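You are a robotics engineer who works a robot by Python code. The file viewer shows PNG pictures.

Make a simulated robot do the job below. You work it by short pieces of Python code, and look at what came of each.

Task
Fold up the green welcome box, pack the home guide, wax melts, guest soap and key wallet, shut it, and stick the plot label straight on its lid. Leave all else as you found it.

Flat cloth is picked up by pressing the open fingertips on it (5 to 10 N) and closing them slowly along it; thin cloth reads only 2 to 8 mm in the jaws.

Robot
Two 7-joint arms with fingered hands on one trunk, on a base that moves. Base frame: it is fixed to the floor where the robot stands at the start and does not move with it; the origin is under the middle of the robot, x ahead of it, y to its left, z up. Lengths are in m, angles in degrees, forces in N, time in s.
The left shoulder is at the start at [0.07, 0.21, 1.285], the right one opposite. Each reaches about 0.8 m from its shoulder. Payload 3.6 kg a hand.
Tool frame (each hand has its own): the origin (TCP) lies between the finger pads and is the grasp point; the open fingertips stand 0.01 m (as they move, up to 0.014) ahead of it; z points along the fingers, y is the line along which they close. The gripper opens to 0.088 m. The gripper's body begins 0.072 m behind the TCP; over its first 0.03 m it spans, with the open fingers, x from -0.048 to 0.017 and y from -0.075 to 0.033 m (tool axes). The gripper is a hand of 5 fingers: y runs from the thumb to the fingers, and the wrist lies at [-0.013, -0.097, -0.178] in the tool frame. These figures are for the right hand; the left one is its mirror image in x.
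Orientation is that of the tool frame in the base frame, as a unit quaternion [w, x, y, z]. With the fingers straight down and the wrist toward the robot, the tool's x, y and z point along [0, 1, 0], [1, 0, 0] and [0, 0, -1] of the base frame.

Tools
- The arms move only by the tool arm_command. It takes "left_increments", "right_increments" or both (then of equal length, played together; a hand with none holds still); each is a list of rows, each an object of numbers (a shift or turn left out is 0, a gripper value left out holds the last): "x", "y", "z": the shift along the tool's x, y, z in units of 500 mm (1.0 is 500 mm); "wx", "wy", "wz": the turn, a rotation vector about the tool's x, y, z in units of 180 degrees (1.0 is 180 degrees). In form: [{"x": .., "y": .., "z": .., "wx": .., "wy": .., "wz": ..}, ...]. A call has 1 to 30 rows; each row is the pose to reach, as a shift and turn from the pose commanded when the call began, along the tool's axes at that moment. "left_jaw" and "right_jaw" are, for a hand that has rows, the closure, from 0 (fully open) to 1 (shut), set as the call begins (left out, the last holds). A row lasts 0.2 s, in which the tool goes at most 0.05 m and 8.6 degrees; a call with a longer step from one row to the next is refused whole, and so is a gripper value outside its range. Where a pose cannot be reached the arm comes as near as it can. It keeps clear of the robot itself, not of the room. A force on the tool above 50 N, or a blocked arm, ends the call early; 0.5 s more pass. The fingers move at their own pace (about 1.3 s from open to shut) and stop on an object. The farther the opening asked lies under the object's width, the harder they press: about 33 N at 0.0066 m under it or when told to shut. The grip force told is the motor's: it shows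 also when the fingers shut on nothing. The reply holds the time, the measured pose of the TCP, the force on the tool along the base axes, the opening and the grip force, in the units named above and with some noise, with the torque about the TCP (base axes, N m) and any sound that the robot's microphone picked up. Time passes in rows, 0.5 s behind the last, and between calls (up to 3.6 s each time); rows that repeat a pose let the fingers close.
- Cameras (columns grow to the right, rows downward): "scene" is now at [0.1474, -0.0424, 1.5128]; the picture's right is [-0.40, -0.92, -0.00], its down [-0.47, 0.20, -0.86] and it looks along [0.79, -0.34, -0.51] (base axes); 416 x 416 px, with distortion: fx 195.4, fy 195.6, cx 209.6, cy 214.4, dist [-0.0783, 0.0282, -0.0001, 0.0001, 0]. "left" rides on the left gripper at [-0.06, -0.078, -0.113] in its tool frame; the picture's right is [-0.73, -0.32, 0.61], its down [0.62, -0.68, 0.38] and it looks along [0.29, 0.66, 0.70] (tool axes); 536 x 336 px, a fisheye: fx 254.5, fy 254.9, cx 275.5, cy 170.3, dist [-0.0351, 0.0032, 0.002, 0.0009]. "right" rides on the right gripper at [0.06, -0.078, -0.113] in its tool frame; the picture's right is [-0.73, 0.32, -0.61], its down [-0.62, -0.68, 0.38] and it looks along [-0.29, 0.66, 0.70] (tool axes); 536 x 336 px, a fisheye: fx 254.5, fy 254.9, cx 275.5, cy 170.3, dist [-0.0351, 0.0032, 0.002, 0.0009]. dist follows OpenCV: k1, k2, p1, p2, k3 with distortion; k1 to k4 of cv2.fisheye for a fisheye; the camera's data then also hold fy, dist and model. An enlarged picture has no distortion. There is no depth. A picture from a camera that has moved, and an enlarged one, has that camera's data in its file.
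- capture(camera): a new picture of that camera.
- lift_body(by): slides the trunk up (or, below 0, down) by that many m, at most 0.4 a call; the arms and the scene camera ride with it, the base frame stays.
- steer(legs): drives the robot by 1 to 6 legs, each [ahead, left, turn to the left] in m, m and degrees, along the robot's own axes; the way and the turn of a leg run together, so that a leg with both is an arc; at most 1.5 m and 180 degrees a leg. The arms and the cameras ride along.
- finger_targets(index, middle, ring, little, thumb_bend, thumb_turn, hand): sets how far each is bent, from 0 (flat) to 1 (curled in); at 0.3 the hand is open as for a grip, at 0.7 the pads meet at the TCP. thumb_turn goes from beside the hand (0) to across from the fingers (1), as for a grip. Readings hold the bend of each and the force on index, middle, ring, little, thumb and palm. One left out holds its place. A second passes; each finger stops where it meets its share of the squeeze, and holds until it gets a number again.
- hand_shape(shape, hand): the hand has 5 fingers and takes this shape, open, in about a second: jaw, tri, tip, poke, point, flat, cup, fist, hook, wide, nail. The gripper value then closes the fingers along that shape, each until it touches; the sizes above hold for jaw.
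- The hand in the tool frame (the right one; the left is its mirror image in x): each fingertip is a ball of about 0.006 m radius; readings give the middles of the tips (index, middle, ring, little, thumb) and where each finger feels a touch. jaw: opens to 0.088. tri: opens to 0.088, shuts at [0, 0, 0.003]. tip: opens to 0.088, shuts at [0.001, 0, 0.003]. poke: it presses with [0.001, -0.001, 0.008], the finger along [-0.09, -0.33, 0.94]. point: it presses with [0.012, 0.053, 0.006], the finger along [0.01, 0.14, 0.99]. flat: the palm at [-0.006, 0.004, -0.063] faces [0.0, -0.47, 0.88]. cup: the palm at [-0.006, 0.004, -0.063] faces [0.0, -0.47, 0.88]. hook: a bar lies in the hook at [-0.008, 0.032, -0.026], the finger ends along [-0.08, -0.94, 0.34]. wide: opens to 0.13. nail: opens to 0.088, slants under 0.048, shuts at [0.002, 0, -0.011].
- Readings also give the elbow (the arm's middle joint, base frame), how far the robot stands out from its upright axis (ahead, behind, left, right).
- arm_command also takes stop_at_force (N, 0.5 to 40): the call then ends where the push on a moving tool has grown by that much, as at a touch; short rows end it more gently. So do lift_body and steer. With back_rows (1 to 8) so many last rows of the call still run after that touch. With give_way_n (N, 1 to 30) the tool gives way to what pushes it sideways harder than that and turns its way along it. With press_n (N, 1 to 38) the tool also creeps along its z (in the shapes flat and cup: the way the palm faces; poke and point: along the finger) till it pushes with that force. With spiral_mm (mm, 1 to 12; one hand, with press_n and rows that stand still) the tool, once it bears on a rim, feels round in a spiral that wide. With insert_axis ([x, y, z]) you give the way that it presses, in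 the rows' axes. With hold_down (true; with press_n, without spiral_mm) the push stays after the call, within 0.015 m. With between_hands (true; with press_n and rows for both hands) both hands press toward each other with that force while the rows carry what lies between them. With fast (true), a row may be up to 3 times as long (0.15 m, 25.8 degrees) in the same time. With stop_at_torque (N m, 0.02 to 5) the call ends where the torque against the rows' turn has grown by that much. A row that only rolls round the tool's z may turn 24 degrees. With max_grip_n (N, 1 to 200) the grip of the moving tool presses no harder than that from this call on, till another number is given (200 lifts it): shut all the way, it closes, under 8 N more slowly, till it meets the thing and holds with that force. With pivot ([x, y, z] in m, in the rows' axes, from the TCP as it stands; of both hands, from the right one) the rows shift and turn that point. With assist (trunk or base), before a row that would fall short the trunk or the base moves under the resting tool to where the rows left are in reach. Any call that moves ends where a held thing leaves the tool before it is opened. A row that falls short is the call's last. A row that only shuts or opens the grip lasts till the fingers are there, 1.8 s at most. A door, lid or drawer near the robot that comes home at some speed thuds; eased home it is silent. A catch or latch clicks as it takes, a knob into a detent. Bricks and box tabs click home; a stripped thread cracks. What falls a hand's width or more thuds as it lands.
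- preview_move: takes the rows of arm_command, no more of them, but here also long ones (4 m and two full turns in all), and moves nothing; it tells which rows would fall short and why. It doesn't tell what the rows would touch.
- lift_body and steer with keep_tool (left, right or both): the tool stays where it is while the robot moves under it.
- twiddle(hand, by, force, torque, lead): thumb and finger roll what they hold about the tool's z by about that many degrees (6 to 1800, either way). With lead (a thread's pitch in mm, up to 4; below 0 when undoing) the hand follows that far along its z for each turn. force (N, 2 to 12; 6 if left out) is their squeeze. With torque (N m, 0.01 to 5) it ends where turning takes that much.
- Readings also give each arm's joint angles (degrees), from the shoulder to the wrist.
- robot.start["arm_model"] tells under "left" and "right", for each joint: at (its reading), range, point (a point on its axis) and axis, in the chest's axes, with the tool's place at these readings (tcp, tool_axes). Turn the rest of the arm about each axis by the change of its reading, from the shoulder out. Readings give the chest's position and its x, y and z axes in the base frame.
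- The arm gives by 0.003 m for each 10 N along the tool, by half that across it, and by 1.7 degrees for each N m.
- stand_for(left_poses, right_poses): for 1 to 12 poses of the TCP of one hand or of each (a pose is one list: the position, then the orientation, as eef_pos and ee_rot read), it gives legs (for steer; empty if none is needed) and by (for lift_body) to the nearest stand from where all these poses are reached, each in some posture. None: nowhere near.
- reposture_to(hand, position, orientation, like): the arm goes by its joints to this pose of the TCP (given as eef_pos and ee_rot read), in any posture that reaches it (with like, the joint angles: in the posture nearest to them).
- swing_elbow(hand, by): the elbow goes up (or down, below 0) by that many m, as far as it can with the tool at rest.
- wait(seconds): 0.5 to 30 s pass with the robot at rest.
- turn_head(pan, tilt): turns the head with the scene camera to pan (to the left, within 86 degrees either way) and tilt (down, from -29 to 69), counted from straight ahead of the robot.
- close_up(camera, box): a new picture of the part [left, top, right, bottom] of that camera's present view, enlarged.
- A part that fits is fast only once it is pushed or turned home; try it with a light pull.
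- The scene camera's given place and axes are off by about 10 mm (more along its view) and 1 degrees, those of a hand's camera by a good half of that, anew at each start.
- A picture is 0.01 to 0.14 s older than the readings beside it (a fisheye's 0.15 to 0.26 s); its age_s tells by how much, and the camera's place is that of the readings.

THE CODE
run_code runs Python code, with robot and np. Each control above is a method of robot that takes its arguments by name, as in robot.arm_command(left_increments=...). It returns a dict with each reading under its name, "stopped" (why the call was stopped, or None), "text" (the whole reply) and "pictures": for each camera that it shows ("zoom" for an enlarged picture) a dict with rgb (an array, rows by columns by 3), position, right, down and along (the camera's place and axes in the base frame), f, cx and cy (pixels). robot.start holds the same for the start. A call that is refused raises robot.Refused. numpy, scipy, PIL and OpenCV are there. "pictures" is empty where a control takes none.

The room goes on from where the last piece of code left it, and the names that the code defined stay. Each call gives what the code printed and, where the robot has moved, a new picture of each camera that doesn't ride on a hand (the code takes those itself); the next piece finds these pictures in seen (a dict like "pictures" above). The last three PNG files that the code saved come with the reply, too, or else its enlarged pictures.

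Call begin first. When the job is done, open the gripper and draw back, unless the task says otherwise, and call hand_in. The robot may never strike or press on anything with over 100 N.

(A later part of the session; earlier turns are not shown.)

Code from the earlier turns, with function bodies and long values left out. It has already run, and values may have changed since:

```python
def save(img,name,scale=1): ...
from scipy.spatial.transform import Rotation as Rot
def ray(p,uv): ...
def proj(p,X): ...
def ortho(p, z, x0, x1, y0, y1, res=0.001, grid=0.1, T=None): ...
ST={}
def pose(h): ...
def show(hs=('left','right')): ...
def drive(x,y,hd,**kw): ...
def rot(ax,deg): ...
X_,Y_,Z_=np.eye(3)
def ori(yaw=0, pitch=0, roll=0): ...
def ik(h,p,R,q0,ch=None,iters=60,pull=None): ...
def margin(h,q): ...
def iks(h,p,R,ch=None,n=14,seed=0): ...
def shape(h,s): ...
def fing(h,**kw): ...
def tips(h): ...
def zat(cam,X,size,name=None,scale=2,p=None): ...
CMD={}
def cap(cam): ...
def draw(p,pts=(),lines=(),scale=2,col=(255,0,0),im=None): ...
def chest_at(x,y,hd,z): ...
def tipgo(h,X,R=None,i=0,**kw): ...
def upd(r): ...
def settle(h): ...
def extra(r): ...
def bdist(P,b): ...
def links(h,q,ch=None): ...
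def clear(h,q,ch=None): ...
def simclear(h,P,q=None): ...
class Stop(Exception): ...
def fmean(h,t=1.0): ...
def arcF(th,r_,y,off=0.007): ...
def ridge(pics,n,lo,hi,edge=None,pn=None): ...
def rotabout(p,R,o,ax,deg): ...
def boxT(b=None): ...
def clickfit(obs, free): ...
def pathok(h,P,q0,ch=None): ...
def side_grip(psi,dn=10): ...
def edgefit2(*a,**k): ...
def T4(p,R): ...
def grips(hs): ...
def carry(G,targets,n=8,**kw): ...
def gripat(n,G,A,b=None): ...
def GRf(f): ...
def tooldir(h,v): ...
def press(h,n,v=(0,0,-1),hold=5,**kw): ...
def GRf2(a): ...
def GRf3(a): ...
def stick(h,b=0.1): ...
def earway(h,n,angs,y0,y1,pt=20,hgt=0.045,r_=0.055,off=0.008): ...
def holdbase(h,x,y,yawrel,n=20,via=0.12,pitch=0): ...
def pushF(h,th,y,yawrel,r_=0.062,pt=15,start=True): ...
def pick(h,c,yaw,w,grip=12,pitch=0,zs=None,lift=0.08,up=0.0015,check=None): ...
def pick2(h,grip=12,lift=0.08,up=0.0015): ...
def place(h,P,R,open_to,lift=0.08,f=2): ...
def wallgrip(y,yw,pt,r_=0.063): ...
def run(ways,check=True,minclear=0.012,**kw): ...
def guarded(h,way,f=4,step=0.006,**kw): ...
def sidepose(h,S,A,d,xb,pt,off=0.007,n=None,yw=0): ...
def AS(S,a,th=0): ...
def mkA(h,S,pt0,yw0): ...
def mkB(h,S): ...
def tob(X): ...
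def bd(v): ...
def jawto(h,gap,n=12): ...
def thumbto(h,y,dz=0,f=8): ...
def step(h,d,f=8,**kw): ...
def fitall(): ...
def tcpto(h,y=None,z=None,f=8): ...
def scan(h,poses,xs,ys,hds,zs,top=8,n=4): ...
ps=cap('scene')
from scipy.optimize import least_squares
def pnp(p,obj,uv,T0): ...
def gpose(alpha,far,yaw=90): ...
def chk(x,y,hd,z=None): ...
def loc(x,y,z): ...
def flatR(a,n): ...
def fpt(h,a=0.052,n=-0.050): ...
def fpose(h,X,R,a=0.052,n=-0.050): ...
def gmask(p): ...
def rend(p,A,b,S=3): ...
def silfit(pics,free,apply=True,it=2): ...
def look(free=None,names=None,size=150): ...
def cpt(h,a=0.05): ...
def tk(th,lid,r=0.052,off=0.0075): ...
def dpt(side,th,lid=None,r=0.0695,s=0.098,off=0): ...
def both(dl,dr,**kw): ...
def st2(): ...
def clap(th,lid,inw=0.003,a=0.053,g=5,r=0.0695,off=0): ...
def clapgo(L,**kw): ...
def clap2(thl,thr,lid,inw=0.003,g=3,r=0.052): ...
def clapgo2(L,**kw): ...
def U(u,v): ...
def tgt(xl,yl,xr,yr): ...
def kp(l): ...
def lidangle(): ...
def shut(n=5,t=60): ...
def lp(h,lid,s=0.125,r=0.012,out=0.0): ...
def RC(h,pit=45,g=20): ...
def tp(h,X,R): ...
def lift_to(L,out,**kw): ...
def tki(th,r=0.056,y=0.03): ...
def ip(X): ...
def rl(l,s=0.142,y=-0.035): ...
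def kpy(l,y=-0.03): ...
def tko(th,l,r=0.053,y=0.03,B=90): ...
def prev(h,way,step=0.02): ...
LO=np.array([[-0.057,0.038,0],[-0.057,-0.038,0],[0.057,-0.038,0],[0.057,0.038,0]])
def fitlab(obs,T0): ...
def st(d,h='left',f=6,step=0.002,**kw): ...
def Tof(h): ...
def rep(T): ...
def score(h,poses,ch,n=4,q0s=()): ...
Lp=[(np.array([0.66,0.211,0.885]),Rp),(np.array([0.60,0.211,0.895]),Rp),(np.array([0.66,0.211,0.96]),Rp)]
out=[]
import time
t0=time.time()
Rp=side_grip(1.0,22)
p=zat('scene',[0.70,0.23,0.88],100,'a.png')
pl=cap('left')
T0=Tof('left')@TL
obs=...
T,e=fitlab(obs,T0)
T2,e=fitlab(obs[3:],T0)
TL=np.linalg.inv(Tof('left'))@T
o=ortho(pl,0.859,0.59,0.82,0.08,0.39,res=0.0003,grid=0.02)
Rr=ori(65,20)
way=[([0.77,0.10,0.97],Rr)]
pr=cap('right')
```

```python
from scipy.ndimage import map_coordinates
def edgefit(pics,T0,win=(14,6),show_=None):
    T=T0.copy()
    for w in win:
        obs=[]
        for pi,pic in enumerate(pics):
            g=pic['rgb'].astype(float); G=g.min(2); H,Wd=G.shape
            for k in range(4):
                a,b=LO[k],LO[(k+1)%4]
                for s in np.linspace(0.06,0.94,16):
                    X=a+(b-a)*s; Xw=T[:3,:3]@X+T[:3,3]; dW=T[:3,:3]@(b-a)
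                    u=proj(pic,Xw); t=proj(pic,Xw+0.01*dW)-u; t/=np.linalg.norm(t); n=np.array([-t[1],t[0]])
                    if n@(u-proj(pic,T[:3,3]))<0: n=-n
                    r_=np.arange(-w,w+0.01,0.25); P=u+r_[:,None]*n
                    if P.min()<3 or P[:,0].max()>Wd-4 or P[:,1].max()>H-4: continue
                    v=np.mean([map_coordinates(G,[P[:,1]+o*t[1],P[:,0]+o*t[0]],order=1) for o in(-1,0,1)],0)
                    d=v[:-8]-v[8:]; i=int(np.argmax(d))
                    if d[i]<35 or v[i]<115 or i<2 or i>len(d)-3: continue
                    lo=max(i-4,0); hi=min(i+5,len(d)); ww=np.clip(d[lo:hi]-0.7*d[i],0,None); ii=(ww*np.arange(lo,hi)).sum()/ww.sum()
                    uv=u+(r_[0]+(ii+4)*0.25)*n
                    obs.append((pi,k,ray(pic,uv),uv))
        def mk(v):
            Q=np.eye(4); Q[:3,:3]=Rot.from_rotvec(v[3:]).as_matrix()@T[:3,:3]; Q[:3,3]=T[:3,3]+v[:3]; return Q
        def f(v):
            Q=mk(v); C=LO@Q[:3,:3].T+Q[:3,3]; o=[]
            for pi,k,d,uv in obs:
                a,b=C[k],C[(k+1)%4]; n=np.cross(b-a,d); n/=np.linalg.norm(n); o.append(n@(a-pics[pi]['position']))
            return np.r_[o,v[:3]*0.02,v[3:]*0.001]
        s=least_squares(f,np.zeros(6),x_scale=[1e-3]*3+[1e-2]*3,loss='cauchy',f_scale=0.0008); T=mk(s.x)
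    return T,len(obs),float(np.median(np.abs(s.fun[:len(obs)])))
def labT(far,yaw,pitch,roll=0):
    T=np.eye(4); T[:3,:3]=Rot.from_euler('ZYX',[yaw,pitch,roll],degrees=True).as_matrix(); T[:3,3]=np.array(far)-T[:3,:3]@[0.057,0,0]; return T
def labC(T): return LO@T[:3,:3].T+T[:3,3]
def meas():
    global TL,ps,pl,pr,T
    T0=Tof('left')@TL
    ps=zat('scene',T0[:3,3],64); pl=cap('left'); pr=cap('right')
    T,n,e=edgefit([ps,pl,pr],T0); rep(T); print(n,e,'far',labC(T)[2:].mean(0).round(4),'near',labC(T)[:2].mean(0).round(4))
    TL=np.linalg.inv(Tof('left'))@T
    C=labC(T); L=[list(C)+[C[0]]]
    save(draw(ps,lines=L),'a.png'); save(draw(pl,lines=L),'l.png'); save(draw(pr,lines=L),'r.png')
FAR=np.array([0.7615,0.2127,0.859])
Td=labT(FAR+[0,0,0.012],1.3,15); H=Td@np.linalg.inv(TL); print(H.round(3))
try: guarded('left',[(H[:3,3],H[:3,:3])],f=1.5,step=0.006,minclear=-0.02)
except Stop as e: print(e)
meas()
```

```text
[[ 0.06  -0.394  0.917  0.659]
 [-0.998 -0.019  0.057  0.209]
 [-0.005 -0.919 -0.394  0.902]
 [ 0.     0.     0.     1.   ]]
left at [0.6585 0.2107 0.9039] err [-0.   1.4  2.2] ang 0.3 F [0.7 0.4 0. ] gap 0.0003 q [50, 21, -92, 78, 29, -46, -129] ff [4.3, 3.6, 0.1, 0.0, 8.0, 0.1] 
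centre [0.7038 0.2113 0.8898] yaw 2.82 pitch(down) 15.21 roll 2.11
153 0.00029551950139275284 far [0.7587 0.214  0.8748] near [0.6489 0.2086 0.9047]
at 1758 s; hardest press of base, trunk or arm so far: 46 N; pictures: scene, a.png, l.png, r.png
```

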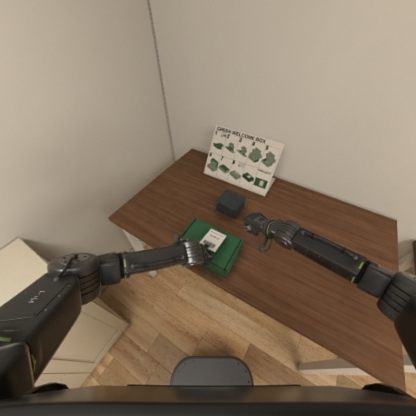

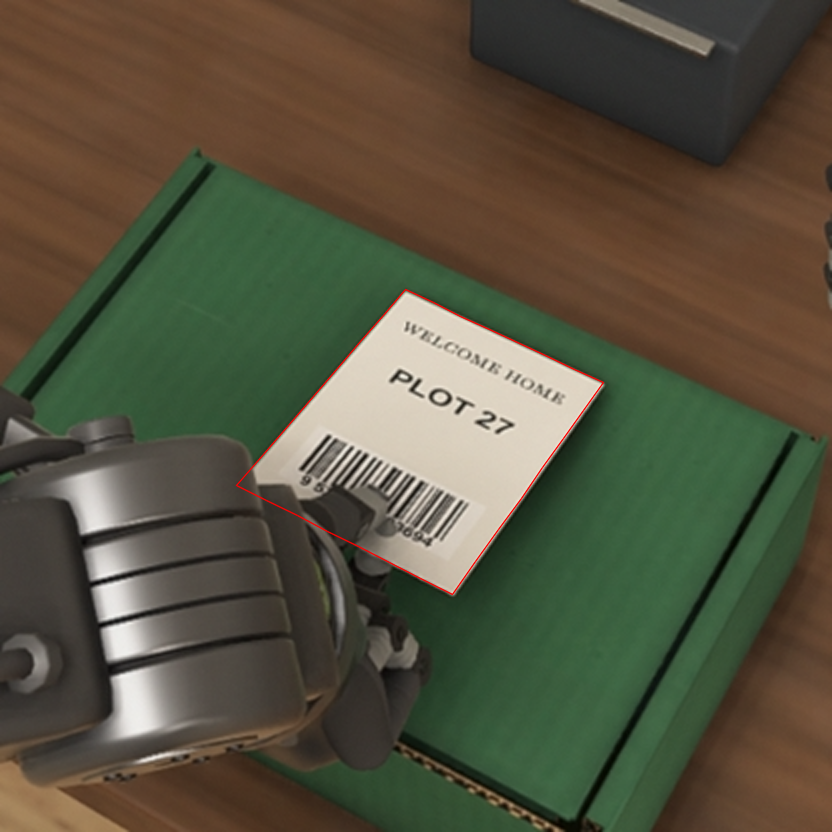

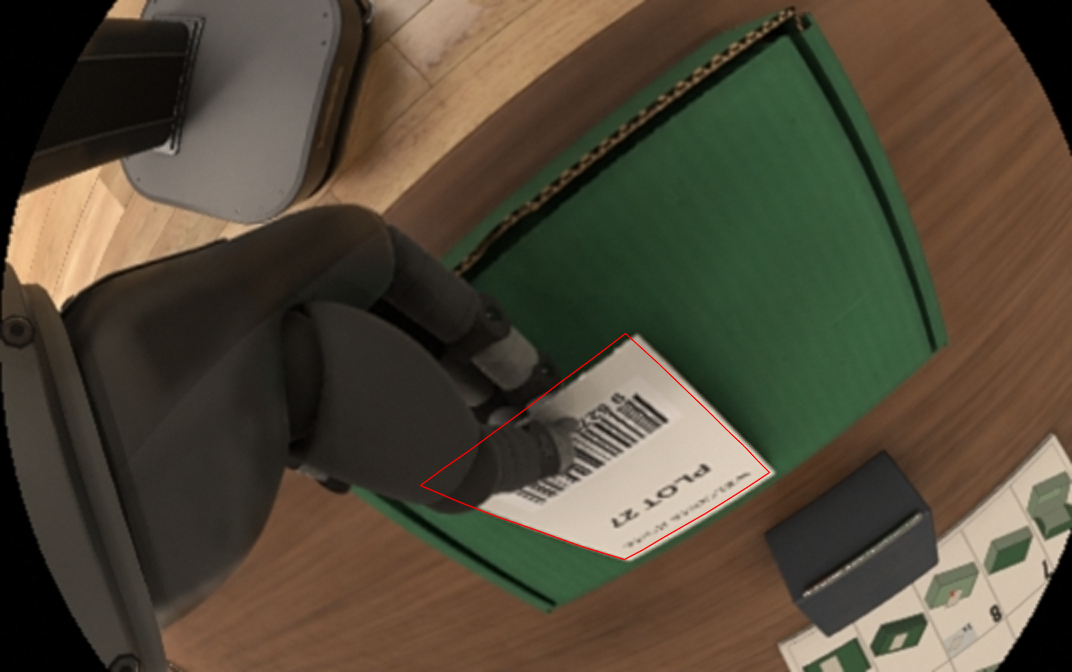

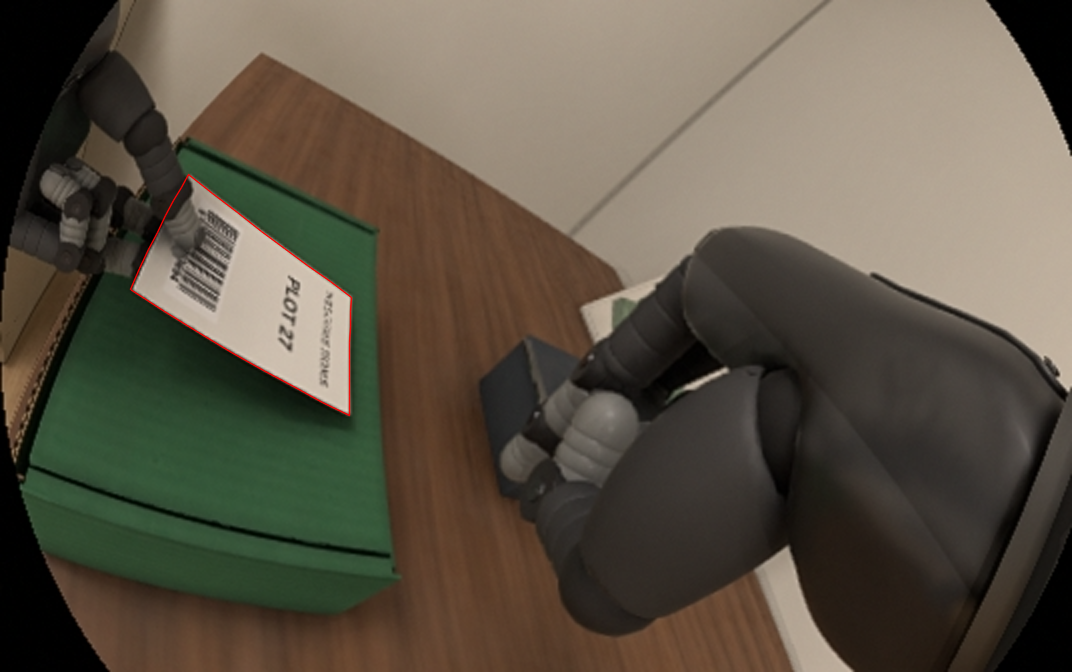

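```python
for nm,pp in [('scene',[ps]),('left',[pl]),('right',[pr]),('s+r',[ps,pr])]:
    Tq,n,e=edgefit(pp,T); print(nm,end=' '); rep(Tq)
save(ortho(pr,0.859,0.59,0.82,0.08,0.39,res=0.0003,grid=0.02),'d.png')
Td=labT(FAR+[-0.0005,-0.0007,0.005],1.6,15,0.6); H=Td@np.linalg.inv(TL); print(H.round(3))
try: guarded('left',[(H[:3,3],H[:3,:3])],f=1.5,step=0.003,minclear=-0.02,hold=2)
except Stop as e: print(e)
meas()
save(ortho(ps,0.859,0.61,0.80,0.10,0.33,res=0.00025,grid=0.02),'c.png')
```

```text
scene centre [0.7025 0.2101 0.8917] yaw 2.95 pitch(down) 15.44 roll 2.24
left centre [0.7051 0.2134 0.8911] yaw 2.74 pitch(down) 15.11 roll 1.96
right centre [0.7041 0.2119 0.8894] yaw 3.11 pitch(down) 15.53 roll 2.29
s+r centre [0.7034 0.2106 0.8906] yaw 3.02 pitch(down) 15.50 roll 2.07
[[ 0.043 -0.386  0.921  0.661]
 [-0.999 -0.037  0.031  0.211]
 [ 0.022 -0.922 -0.387  0.893]
 [ 0.     0.     0.     1.   ]]
left at [0.6599 0.2104 0.8905] err [-0.6 -0.5 -2.2] ang 0.3 F [-0.1 -0.8 -0.6] gap 0.0003 q [49, 20, -92, 75, 31, -42, -130] ff [4.0, 3.5, 0.0, 0.0, 7.5, 0.1] 
centre [0.705  0.2106 0.8782] yaw 1.86 pitch(down) 15.39 roll 0.69
156 0.00035750318590184606 far [0.7599 0.2124 0.8631] near [0.65   0.2088 0.8934]
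at 1760 s; hardest press of base, trunk or arm so far: 46 N; pictures: scene, l.png, r.png, c.png
```

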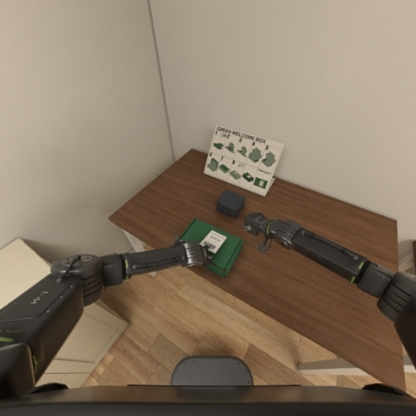

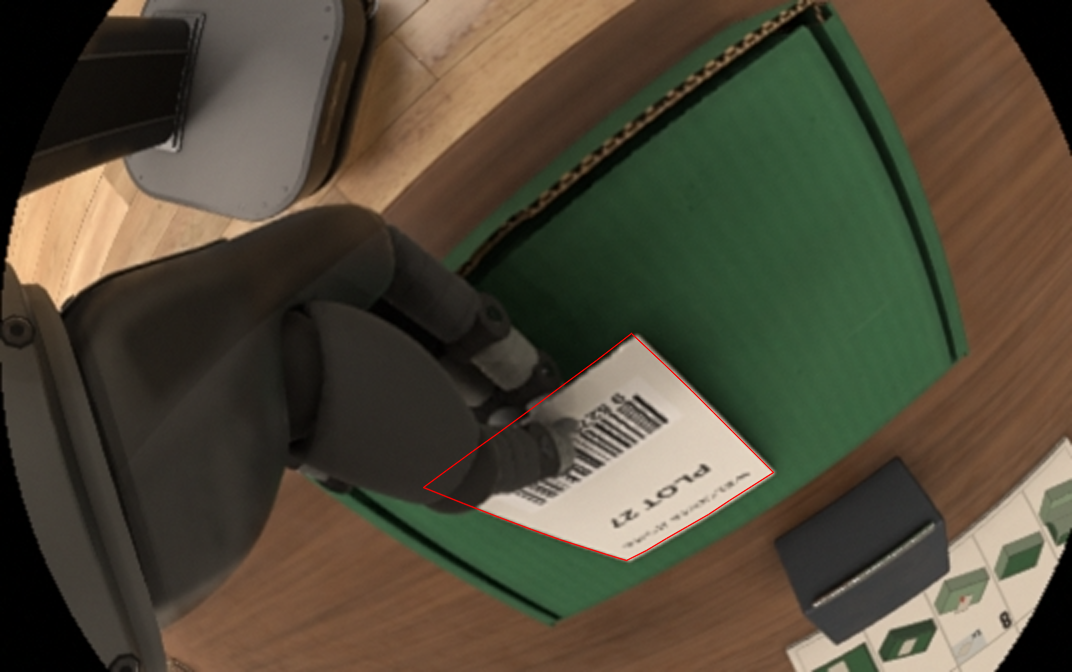

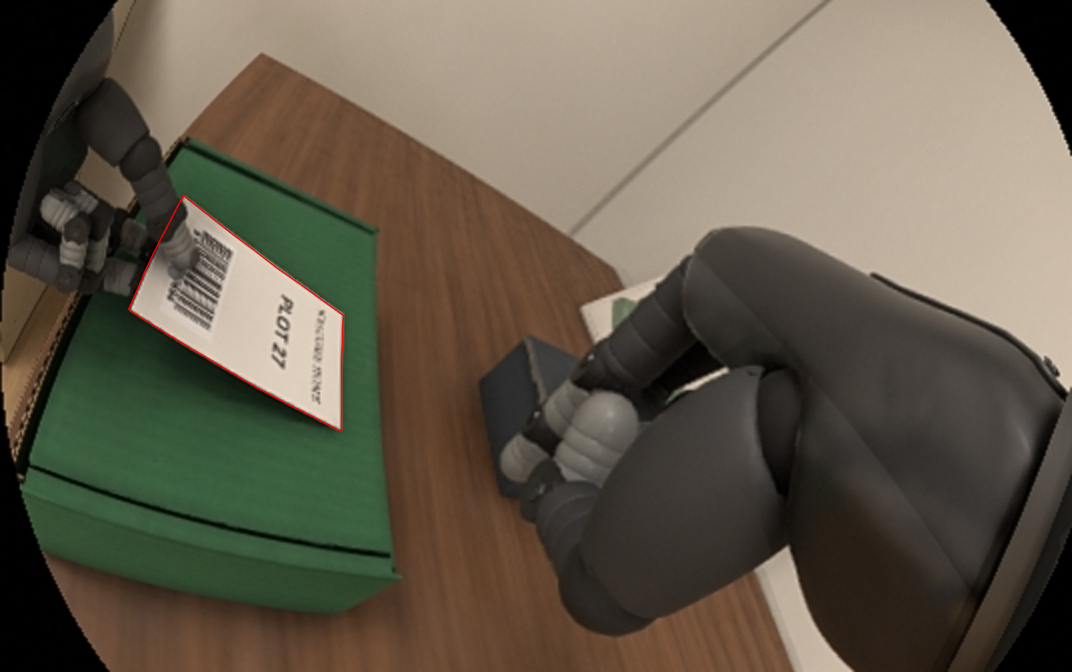

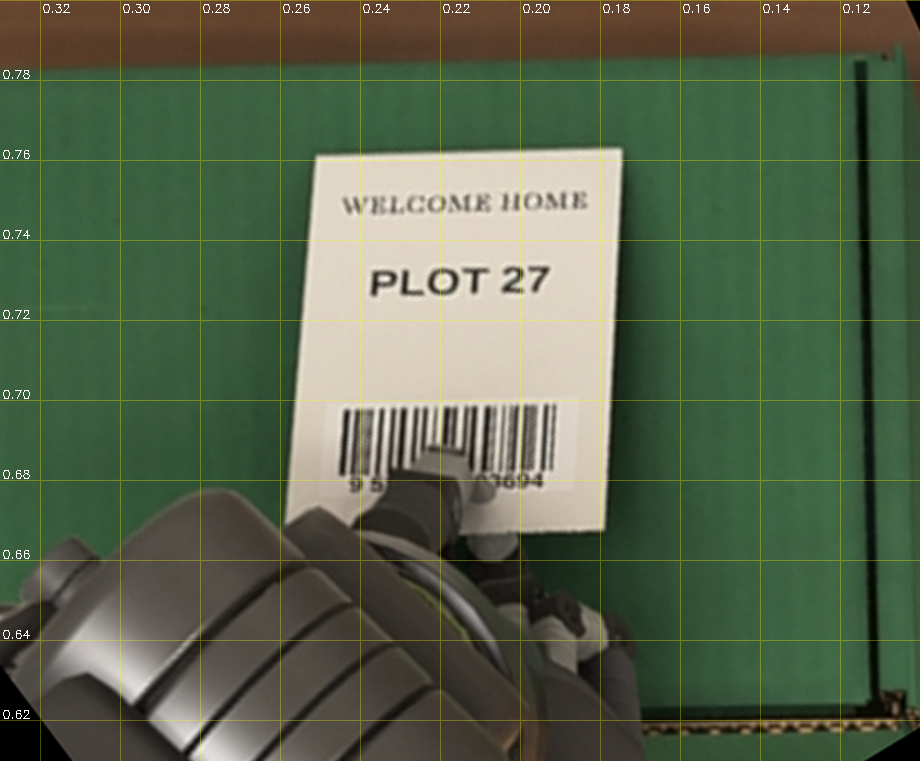

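```python
p_,R_=pose('left'); R2=rot(Z_,-0.5)@rot(X_,-0.4)@R_
try: guarded('left',[(p_+[-0.0005,0.0005,-0.009],R2)],f=1.5,step=0.002,minclear=-0.03,hold=2)
except Stop as e: print(e)
print(ST['left_touch'],ST.get('left_mean force'))
meas()
save(ortho(ps,0.859,0.61,0.80,0.10,0.33,res=0.00025,grid=0.02),'c.png')
```

```text
> ["stopped in row 7 (left hand): the force on the tool changed by as much as was asked; the commanded pose now lies on the row's line, as far along as the tool got"]
left at [0.6605 0.2118 0.8822] err [1.1 0.9 0.7] ang 0.5 F [ 0.8 -0.3  0.5] gap 0.0003 q [48, 19, -92, 73, 31, -41, -132] ff [3.9, 4.1, 0.1, 0.0, 7.9, 0.0] STOP
[[-0.0055, -0.0014, 0.0019], [0.0072, -0.0011, 0.0019], None, None, [0.0001, -0.0014, 0.0029]]
guard
[[-0.0055, -0.0014, 0.0019], [0.0072, -0.0011, 0.0019], None, None, [0.0001, -0.0014, 0.0029]] [-0.18, -0.45, 0.98]
centre [0.7061 0.2109 0.8727] yaw 0.98 pitch(down) 11.61 roll -0.13
156 0.0003285476121139898 far [0.7619 0.2119 0.8612] near [0.6503 0.21   0.8841]
at 1761 s; hardest press of base, trunk or arm so far: 46 N; pictures: scene, l.png, r.png, c.png
```

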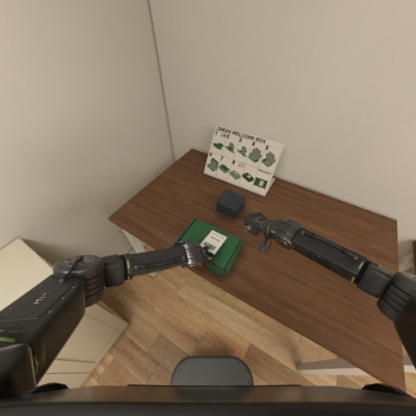

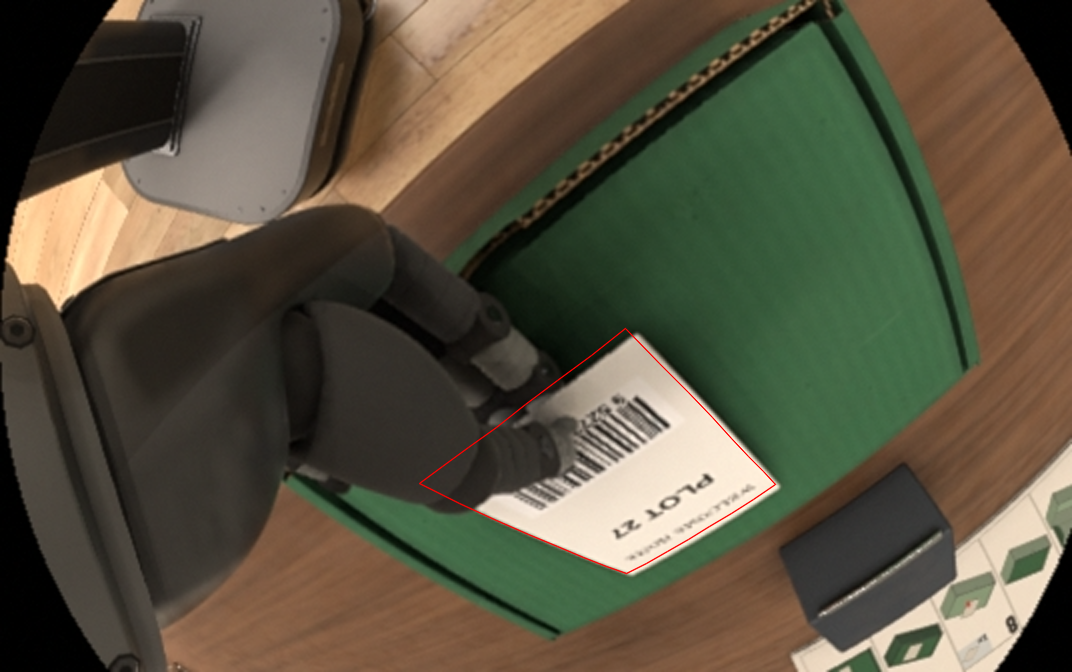

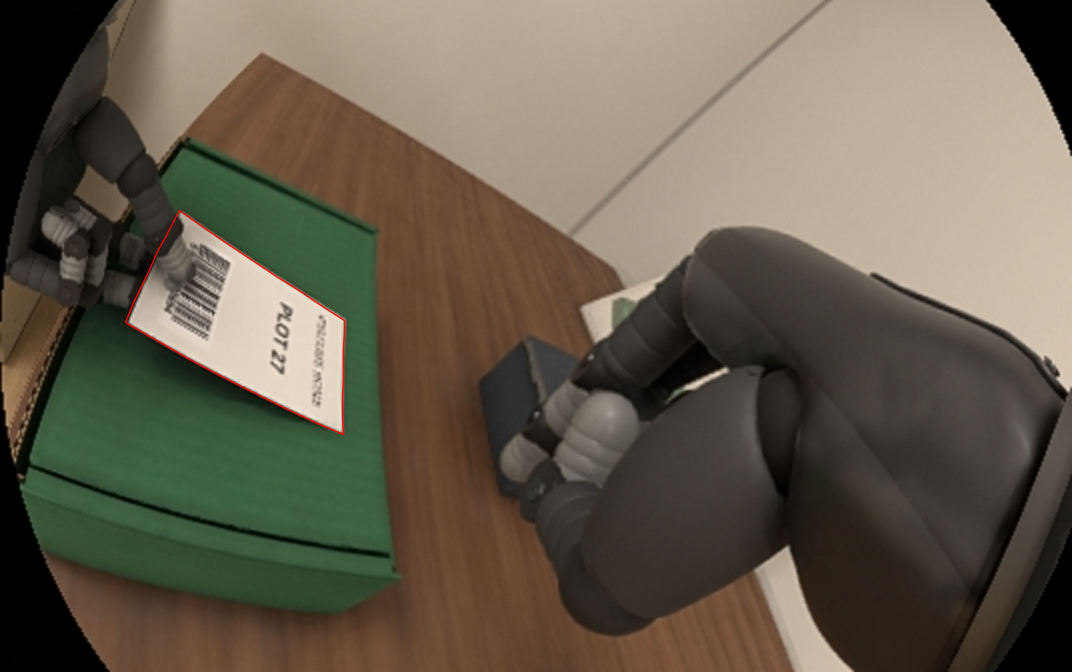

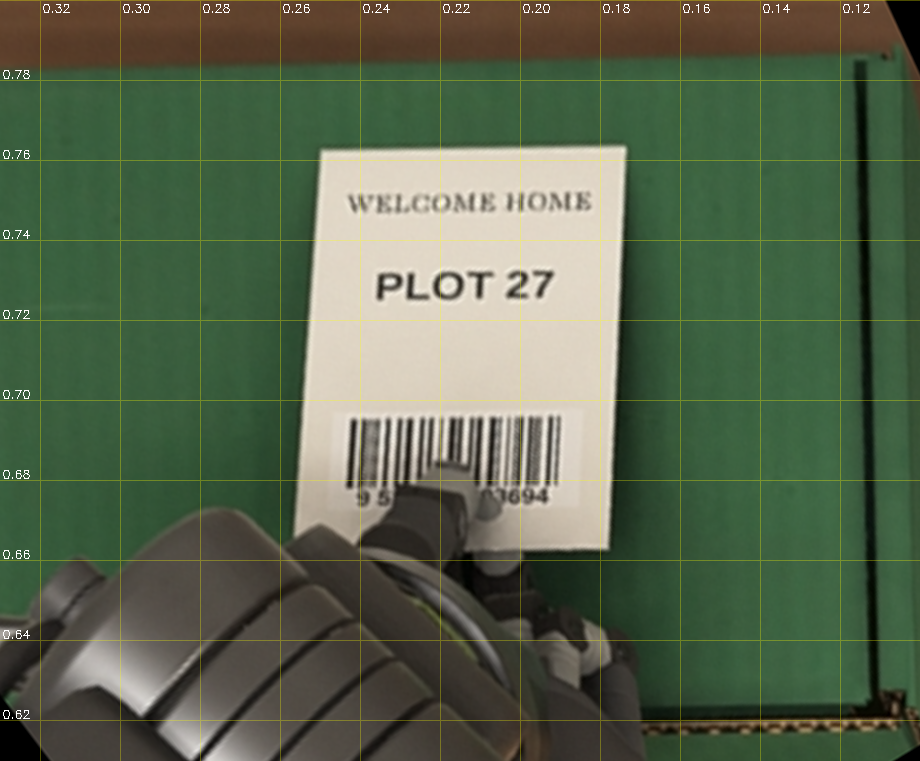

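```python
Rr=ori(75,20)
def ptip(X,R): return np.array(X)-R@np.array(ST['right_fingertips'][0])
way=[(ptip([0.752,0.19,0.93],Rr),Rr),(ptip([0.751,0.212,0.885],Rr),Rr)]
print(prev('right',way))
run({'right':way},step=0.02,minclear=0.0)
print(tips('right')[0])
ps=zat('scene',[0.71,0.21,0.87],64,'a.png'); pl=cap('left'); save(pl['rgb'],'l.png',2); pr=cap('right'); save(pr['rgb'],'r.png',2)
show()
```

```text
every row is in reach
right at [0.7542 0.2128 0.8875] err [ 1.1  2.8 -0.4] ang 0.3 F [-1.   0.5 -0.3] gap 0.0001 q [63, 9, -125, 39, 65, 14, 31] ff [0.0, 0.0, 0.0, 0.0, 0.0, 0.0] 
[0.7521 0.2148 0.8846]
left p [0.6602 0.2121 0.8823] z [ 0.92  0.03 -0.39] y [-0.39 -0.03 -0.92] F [-0.2  0.1 -0.2] gap 0.0003 q [48.5, 19.4, -92.5, 72.8, 31.0, -40.8, -131.5] ff [4.0, 4.0, 0.0, 0.0, 7.8, 0.0]
right p [0.7542 0.2128 0.8875] z [ 0.09  0.33 -0.94] y [0.24 0.91 0.34] F [-1.   0.5 -0.3] gap 0.0001 q [62.8, 9.4, -124.6, 39.2, 64.8, 14.5, 30.8] ff [0.0, 0.0, 0.0, 0.0, 0.0, 0.0]
t 1764.3 rob [ 0.1962 -0.0909 31.1   ] chest z 1.3807 stopped None
at 1764 s; hardest press of base, trunk or arm so far: 46 N; pictures: scene, a.png, l.png, r.png
```

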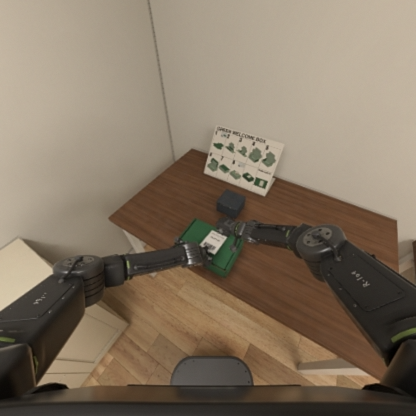

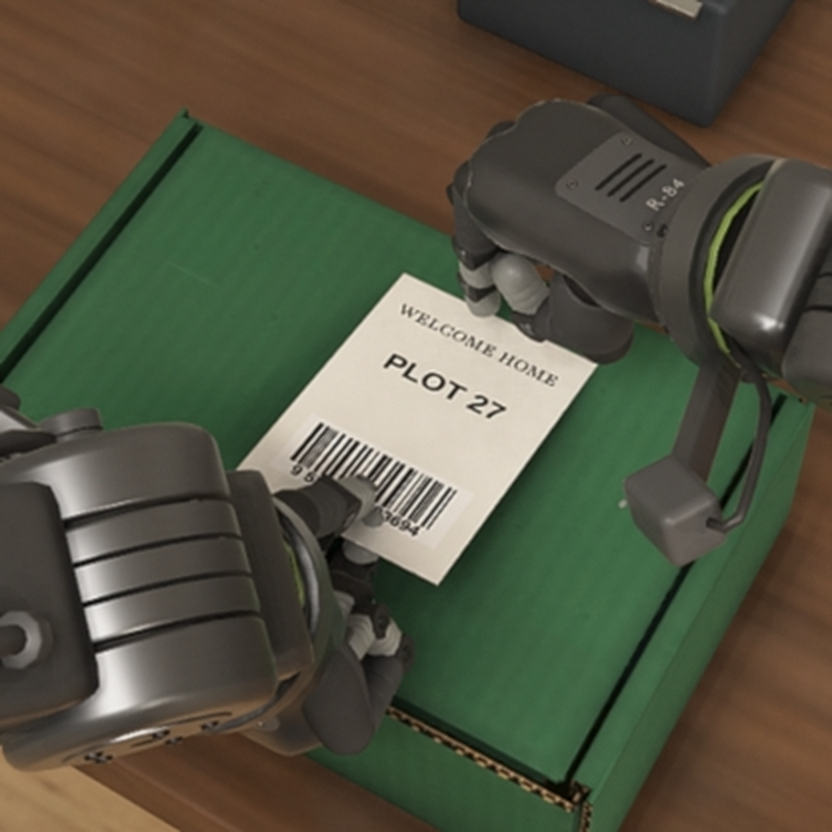

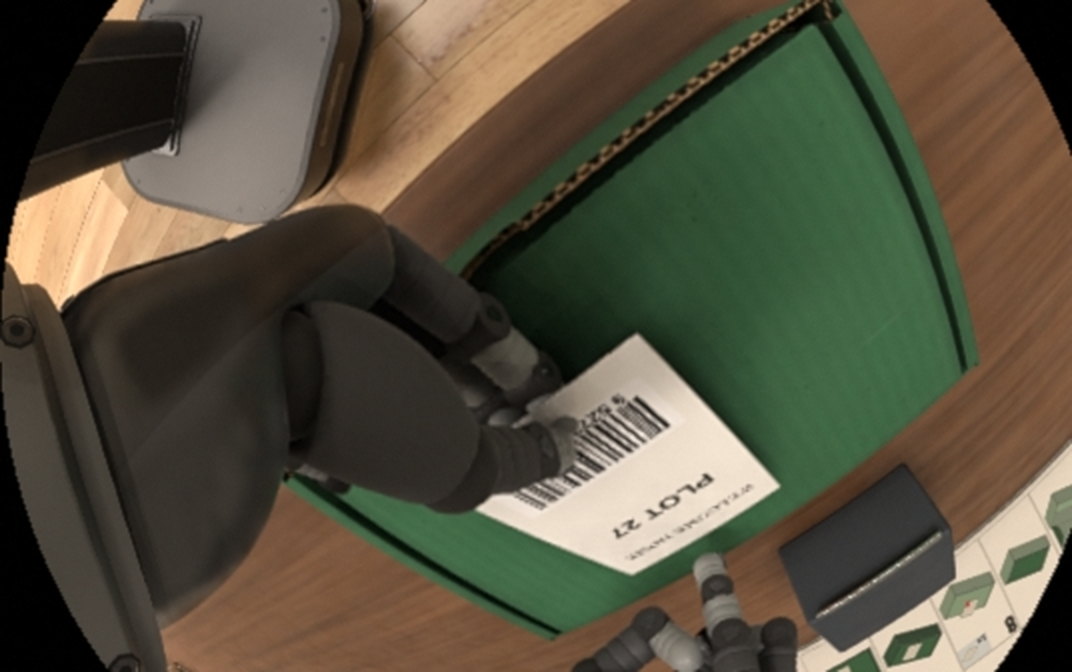

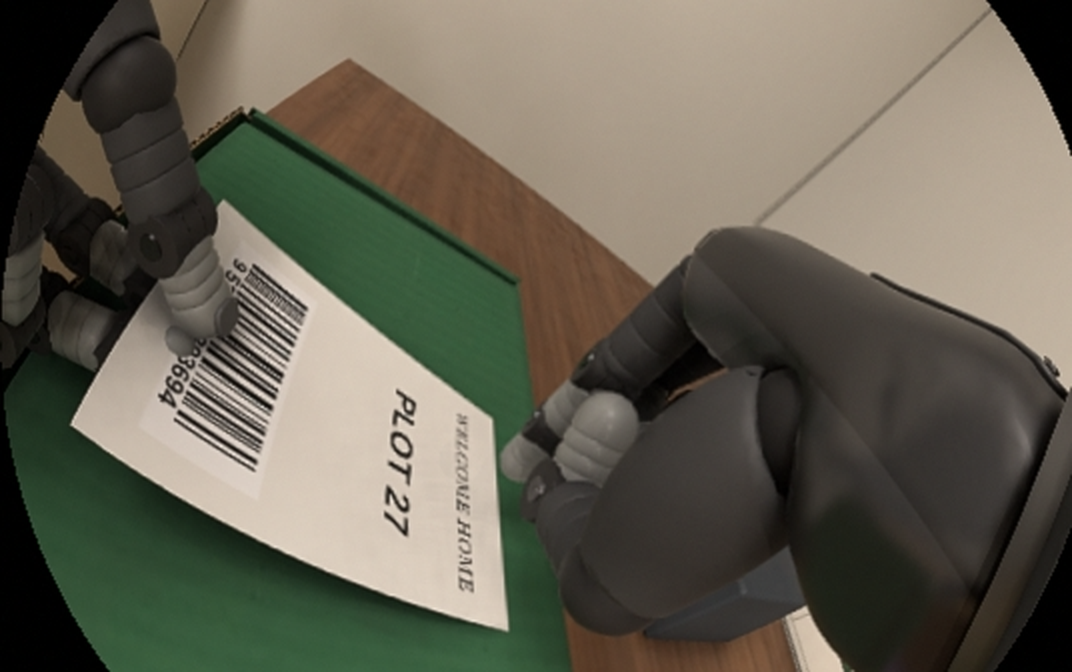

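```python
CMD.pop('right',None)
try: guarded('right',[(ptip([0.749,0.212,0.876],Rr),Rr),(ptip([0.749,0.212,0.864],Rr),Rr)],f=2.0,step=0.002,minclear=-0.03)
except Stop as e: print(e)
print(tips('right')[0])
press('right',3,hold=4,minclear=-0.03)
print(tips('right')[0],ST.get('right_touch'),ST.get('right_mean force'),ST.get('left_mean force'))
meas()
```

```text
> ["stopped in row 11 (right hand): the force on the tool changed by as much as was asked; the commanded pose now lies on the row's line, as far along as the tool got"]
right at [0.7477 0.2088 0.8726] err [-3.3 -1.2  5.7] ang 0.2 F [-0.1  0.2  0.7] gap 0.0001 q [59, 8, -121, 35, 56, 15, 36] ff [0.2, 0.0, 0.1, 0.0, 0.0, 0.0] STOP
None
guard
[0.7457 0.2107 0.8697]
right at [0.7474 0.2087 0.8723] err [-0.3 -0.1 -0.3] ang 0.1 F [-0.2 -0.1  4. ] gap 0.0001 q [59, 8, -121, 34, 55, 16, 36] ff [4.4, 0.0, 0.1, 0.0, 0.1, 0.1] 
[0.7454 0.2106 0.8694] [[0.0036, 0.0024, 0.0092], None, None, None, None] [0.26, -0.09, 2.98] [0.19, -0.05, -0.16]
centre [0.7065 0.2111 0.872 ] yaw 1.14 pitch(down) 11.67 roll -0.24
120 0.00034100087045386133 far [0.7623 0.2122 0.8604] near [0.6507 0.21   0.8835]
at 1768 s; hardest press of base, trunk or arm so far: 46 N; pictures: scene, a.png, l.png, r.png
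```

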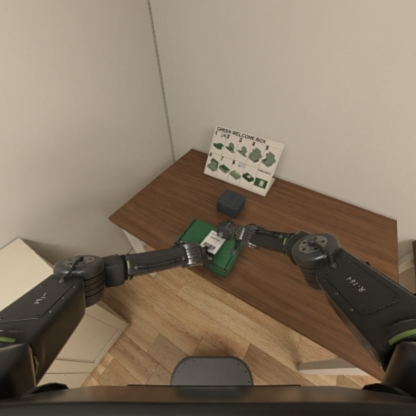

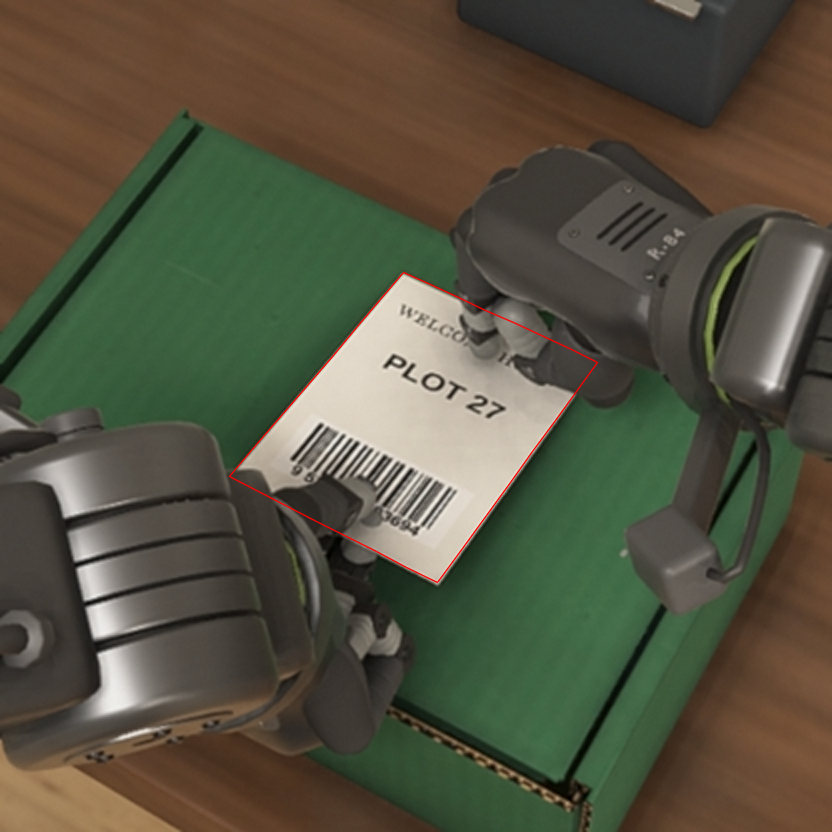

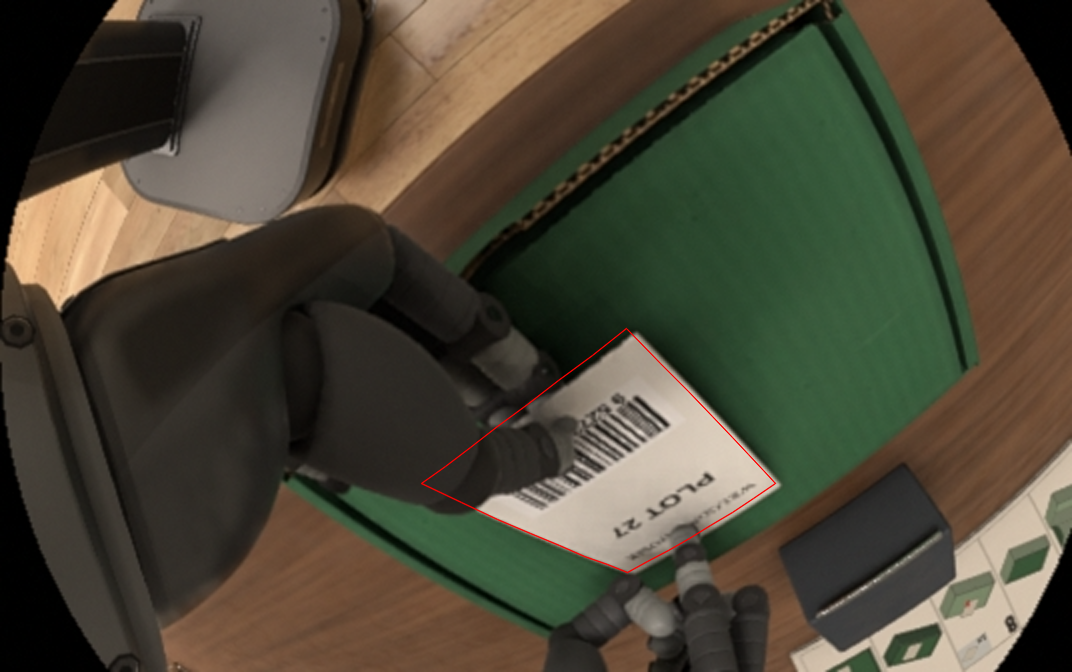

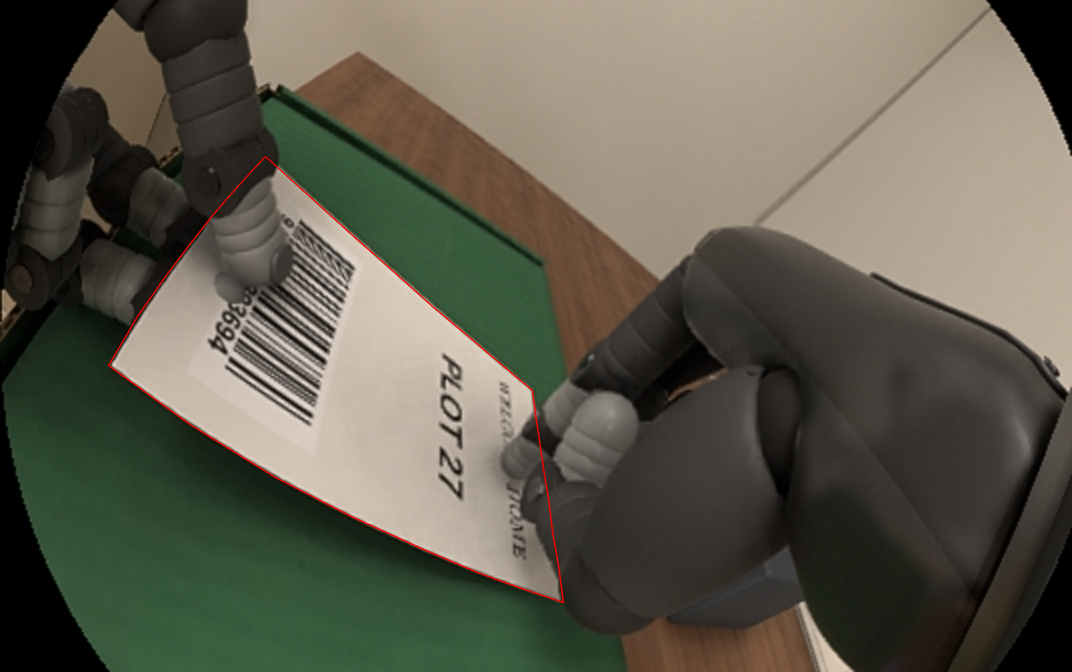

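```python
r=fing('left',thumb_bend=0.55,index=0.70,middle=0.70)
show(); print(np.array(ST['left_fingertips']),ST['left_touch'] if 'left_touch' in ST else None)
meas()
```

```text
left p [0.6605 0.2111 0.8825] z [ 0.92  0.03 -0.39] y [-0.39 -0.03 -0.92] F [ 0.4  0.3 -0.9] gap 0.0138 q [48.5, 19.2, -92.5, 72.6, 31.0, -40.9, -131.5] ff [0.0, 1.1, 0.1, 0.0, 0.0, 0.0]
right p [0.7477 0.2081 0.8728] z [ 0.09  0.33 -0.94] y [0.24 0.91 0.34] F [0.4 0.2 2.9] gap 0.0001 q [58.9, 8.6, -120.2, 35.1, 55.6, 15.1, 35.5] ff [3.2, 0.0, 0.0, 0.0, 0.0, 0.0]
t 1770.4 rob [ 0.1963 -0.091  31.1   ] chest z 1.381 stopped None
[[-0.0071  0.0058  0.005 ]
 [ 0.0073  0.0028  0.0037]
 [ 0.0206 -0.0036 -0.055 ]
 [ 0.031  -0.0046 -0.0596]
 [ 0.0041 -0.0198  0.0016]] [None, [0.0069, -0.0024, 0.0017], None, None, None]
centre [0.7067 0.2112 0.8727] yaw 0.98 pitch(down) 11.82 roll 0.08
121 0.0003826493530439339 far [0.7625 0.2122 0.8611] near [0.6509 0.2103 0.8844]
at 1770 s; hardest press of base, trunk or arm so far: 46 N; pictures: scene, a.png, l.png, r.png
```

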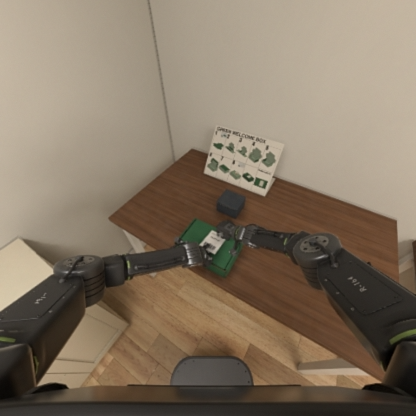

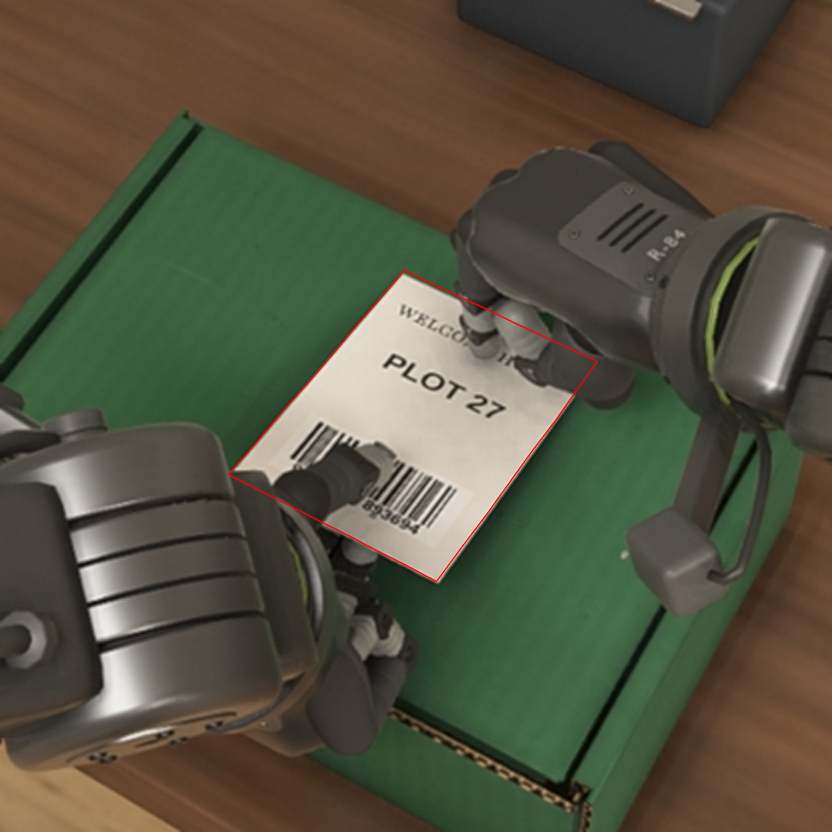

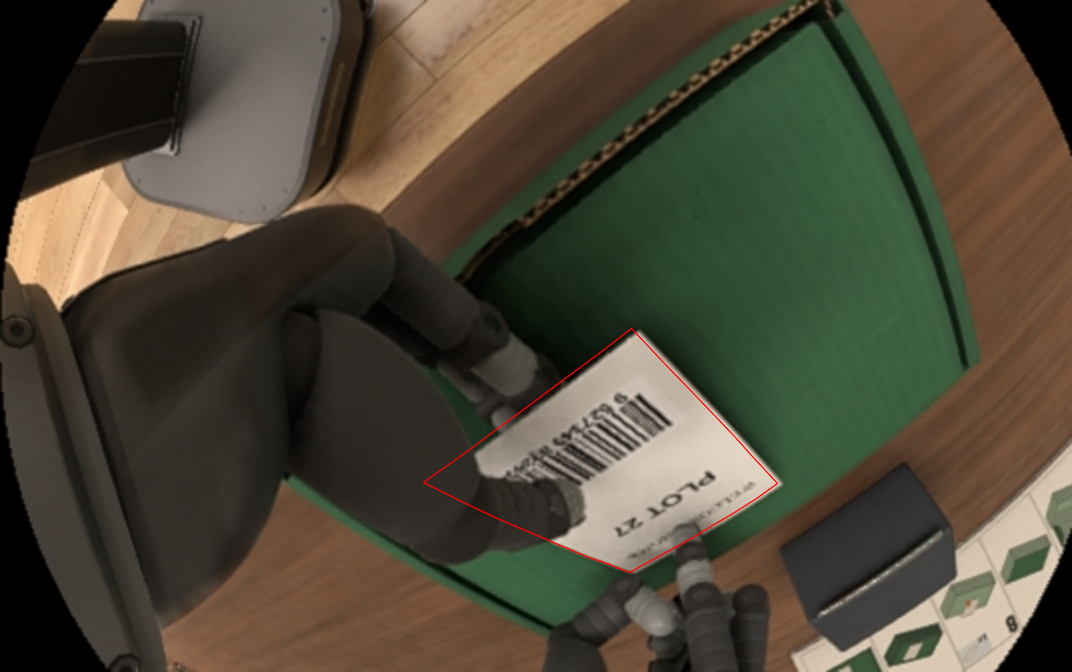

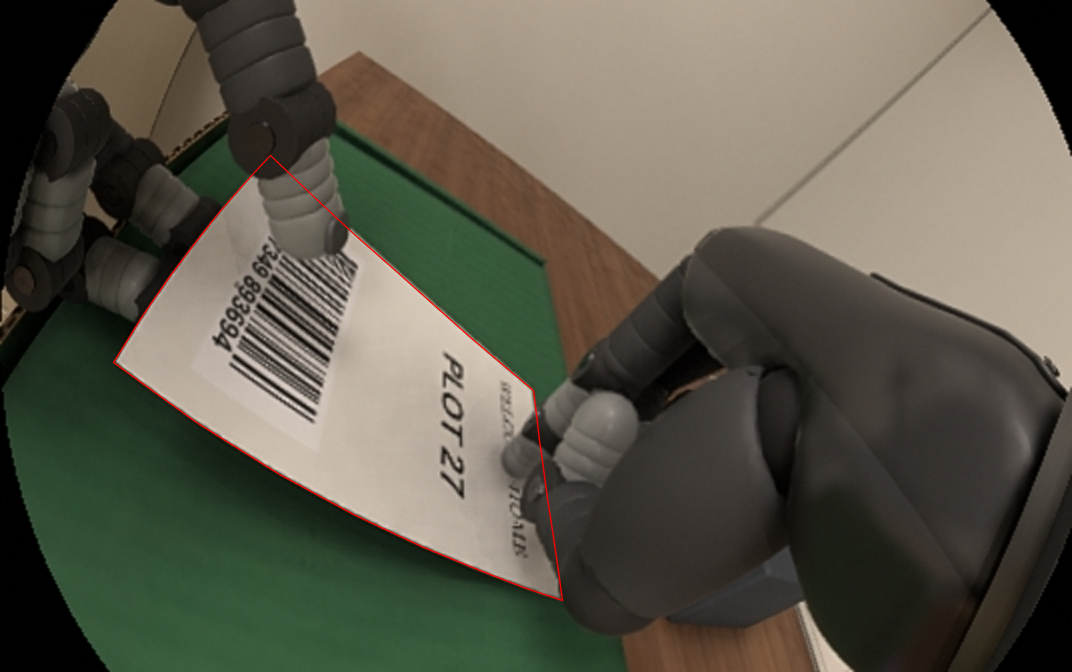

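```python
CMD.pop('left',None)
p_,R_=pose('left')
try: guarded('left',[(p_+[-0.009,-0.0002,0.0005],R_)],f=3.5,step=0.0015,minclear=-0.03)
except Stop as e: print(e)
TL=np.linalg.inv(Tof('left'))@T; meas(); show()
```

```text
> ["stopped in row 6 (left hand): the force on the tool changed by as much as was asked; the commanded pose now lies on the row's line, as far along as the tool got"]
left at [0.6561 0.2128 0.8826] err [ 4.6  1.9 -0.4] ang 0.3 F [0.6 0.2 2.8] gap 0.0165 q [48, 20, -93, 74, 31, -41, -131] ff [0.1, 4.1, 0.0, 0.1, 0.0, 0.1] STOP
[None, [0.0064, 0.0366, -0.0261], None, None, None]
guard
centre [0.7051 0.2119 0.8718] yaw 0.46 pitch(down) 12.35 roll 0.02
126 0.0004805073856130712 far [0.7608 0.2123 0.8596] near [0.6494 0.2115 0.884 ]
left p [0.6561 0.2128 0.8826] z [ 0.92  0.03 -0.39] y [-0.39 -0.03 -0.92] F [0.6 0.2 2.8] gap 0.0165 q [48.3, 20.1, -92.6, 73.9, 30.6, -41.3, -131.1] ff [0.1, 4.1, 0.0, 0.1, 0.0, 0.1]
right p [0.7487 0.2082 0.8731] z [ 0.09  0.33 -0.94] y [0.24 0.91 0.34] F [0.9 1.6 3.1] gap 0.0001 q [59.0, 8.5, -120.4, 34.8, 55.4, 15.3, 36.0] ff [3.1, 0.0, 0.0, 0.1, 0.1, 0.0]
t 1772.2 rob [ 0.1963 -0.0908 31.1   ] chest z 1.381 stopped stopped in row 6 (left hand): the force on the tool changed by as much as was asked; the commanded pose now lies on the row's line, as far along as the tool got
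at 1772 s; hardest press of base, trunk or arm so far: 46 N; pictures: scene, a.png, l.png, r.png
```

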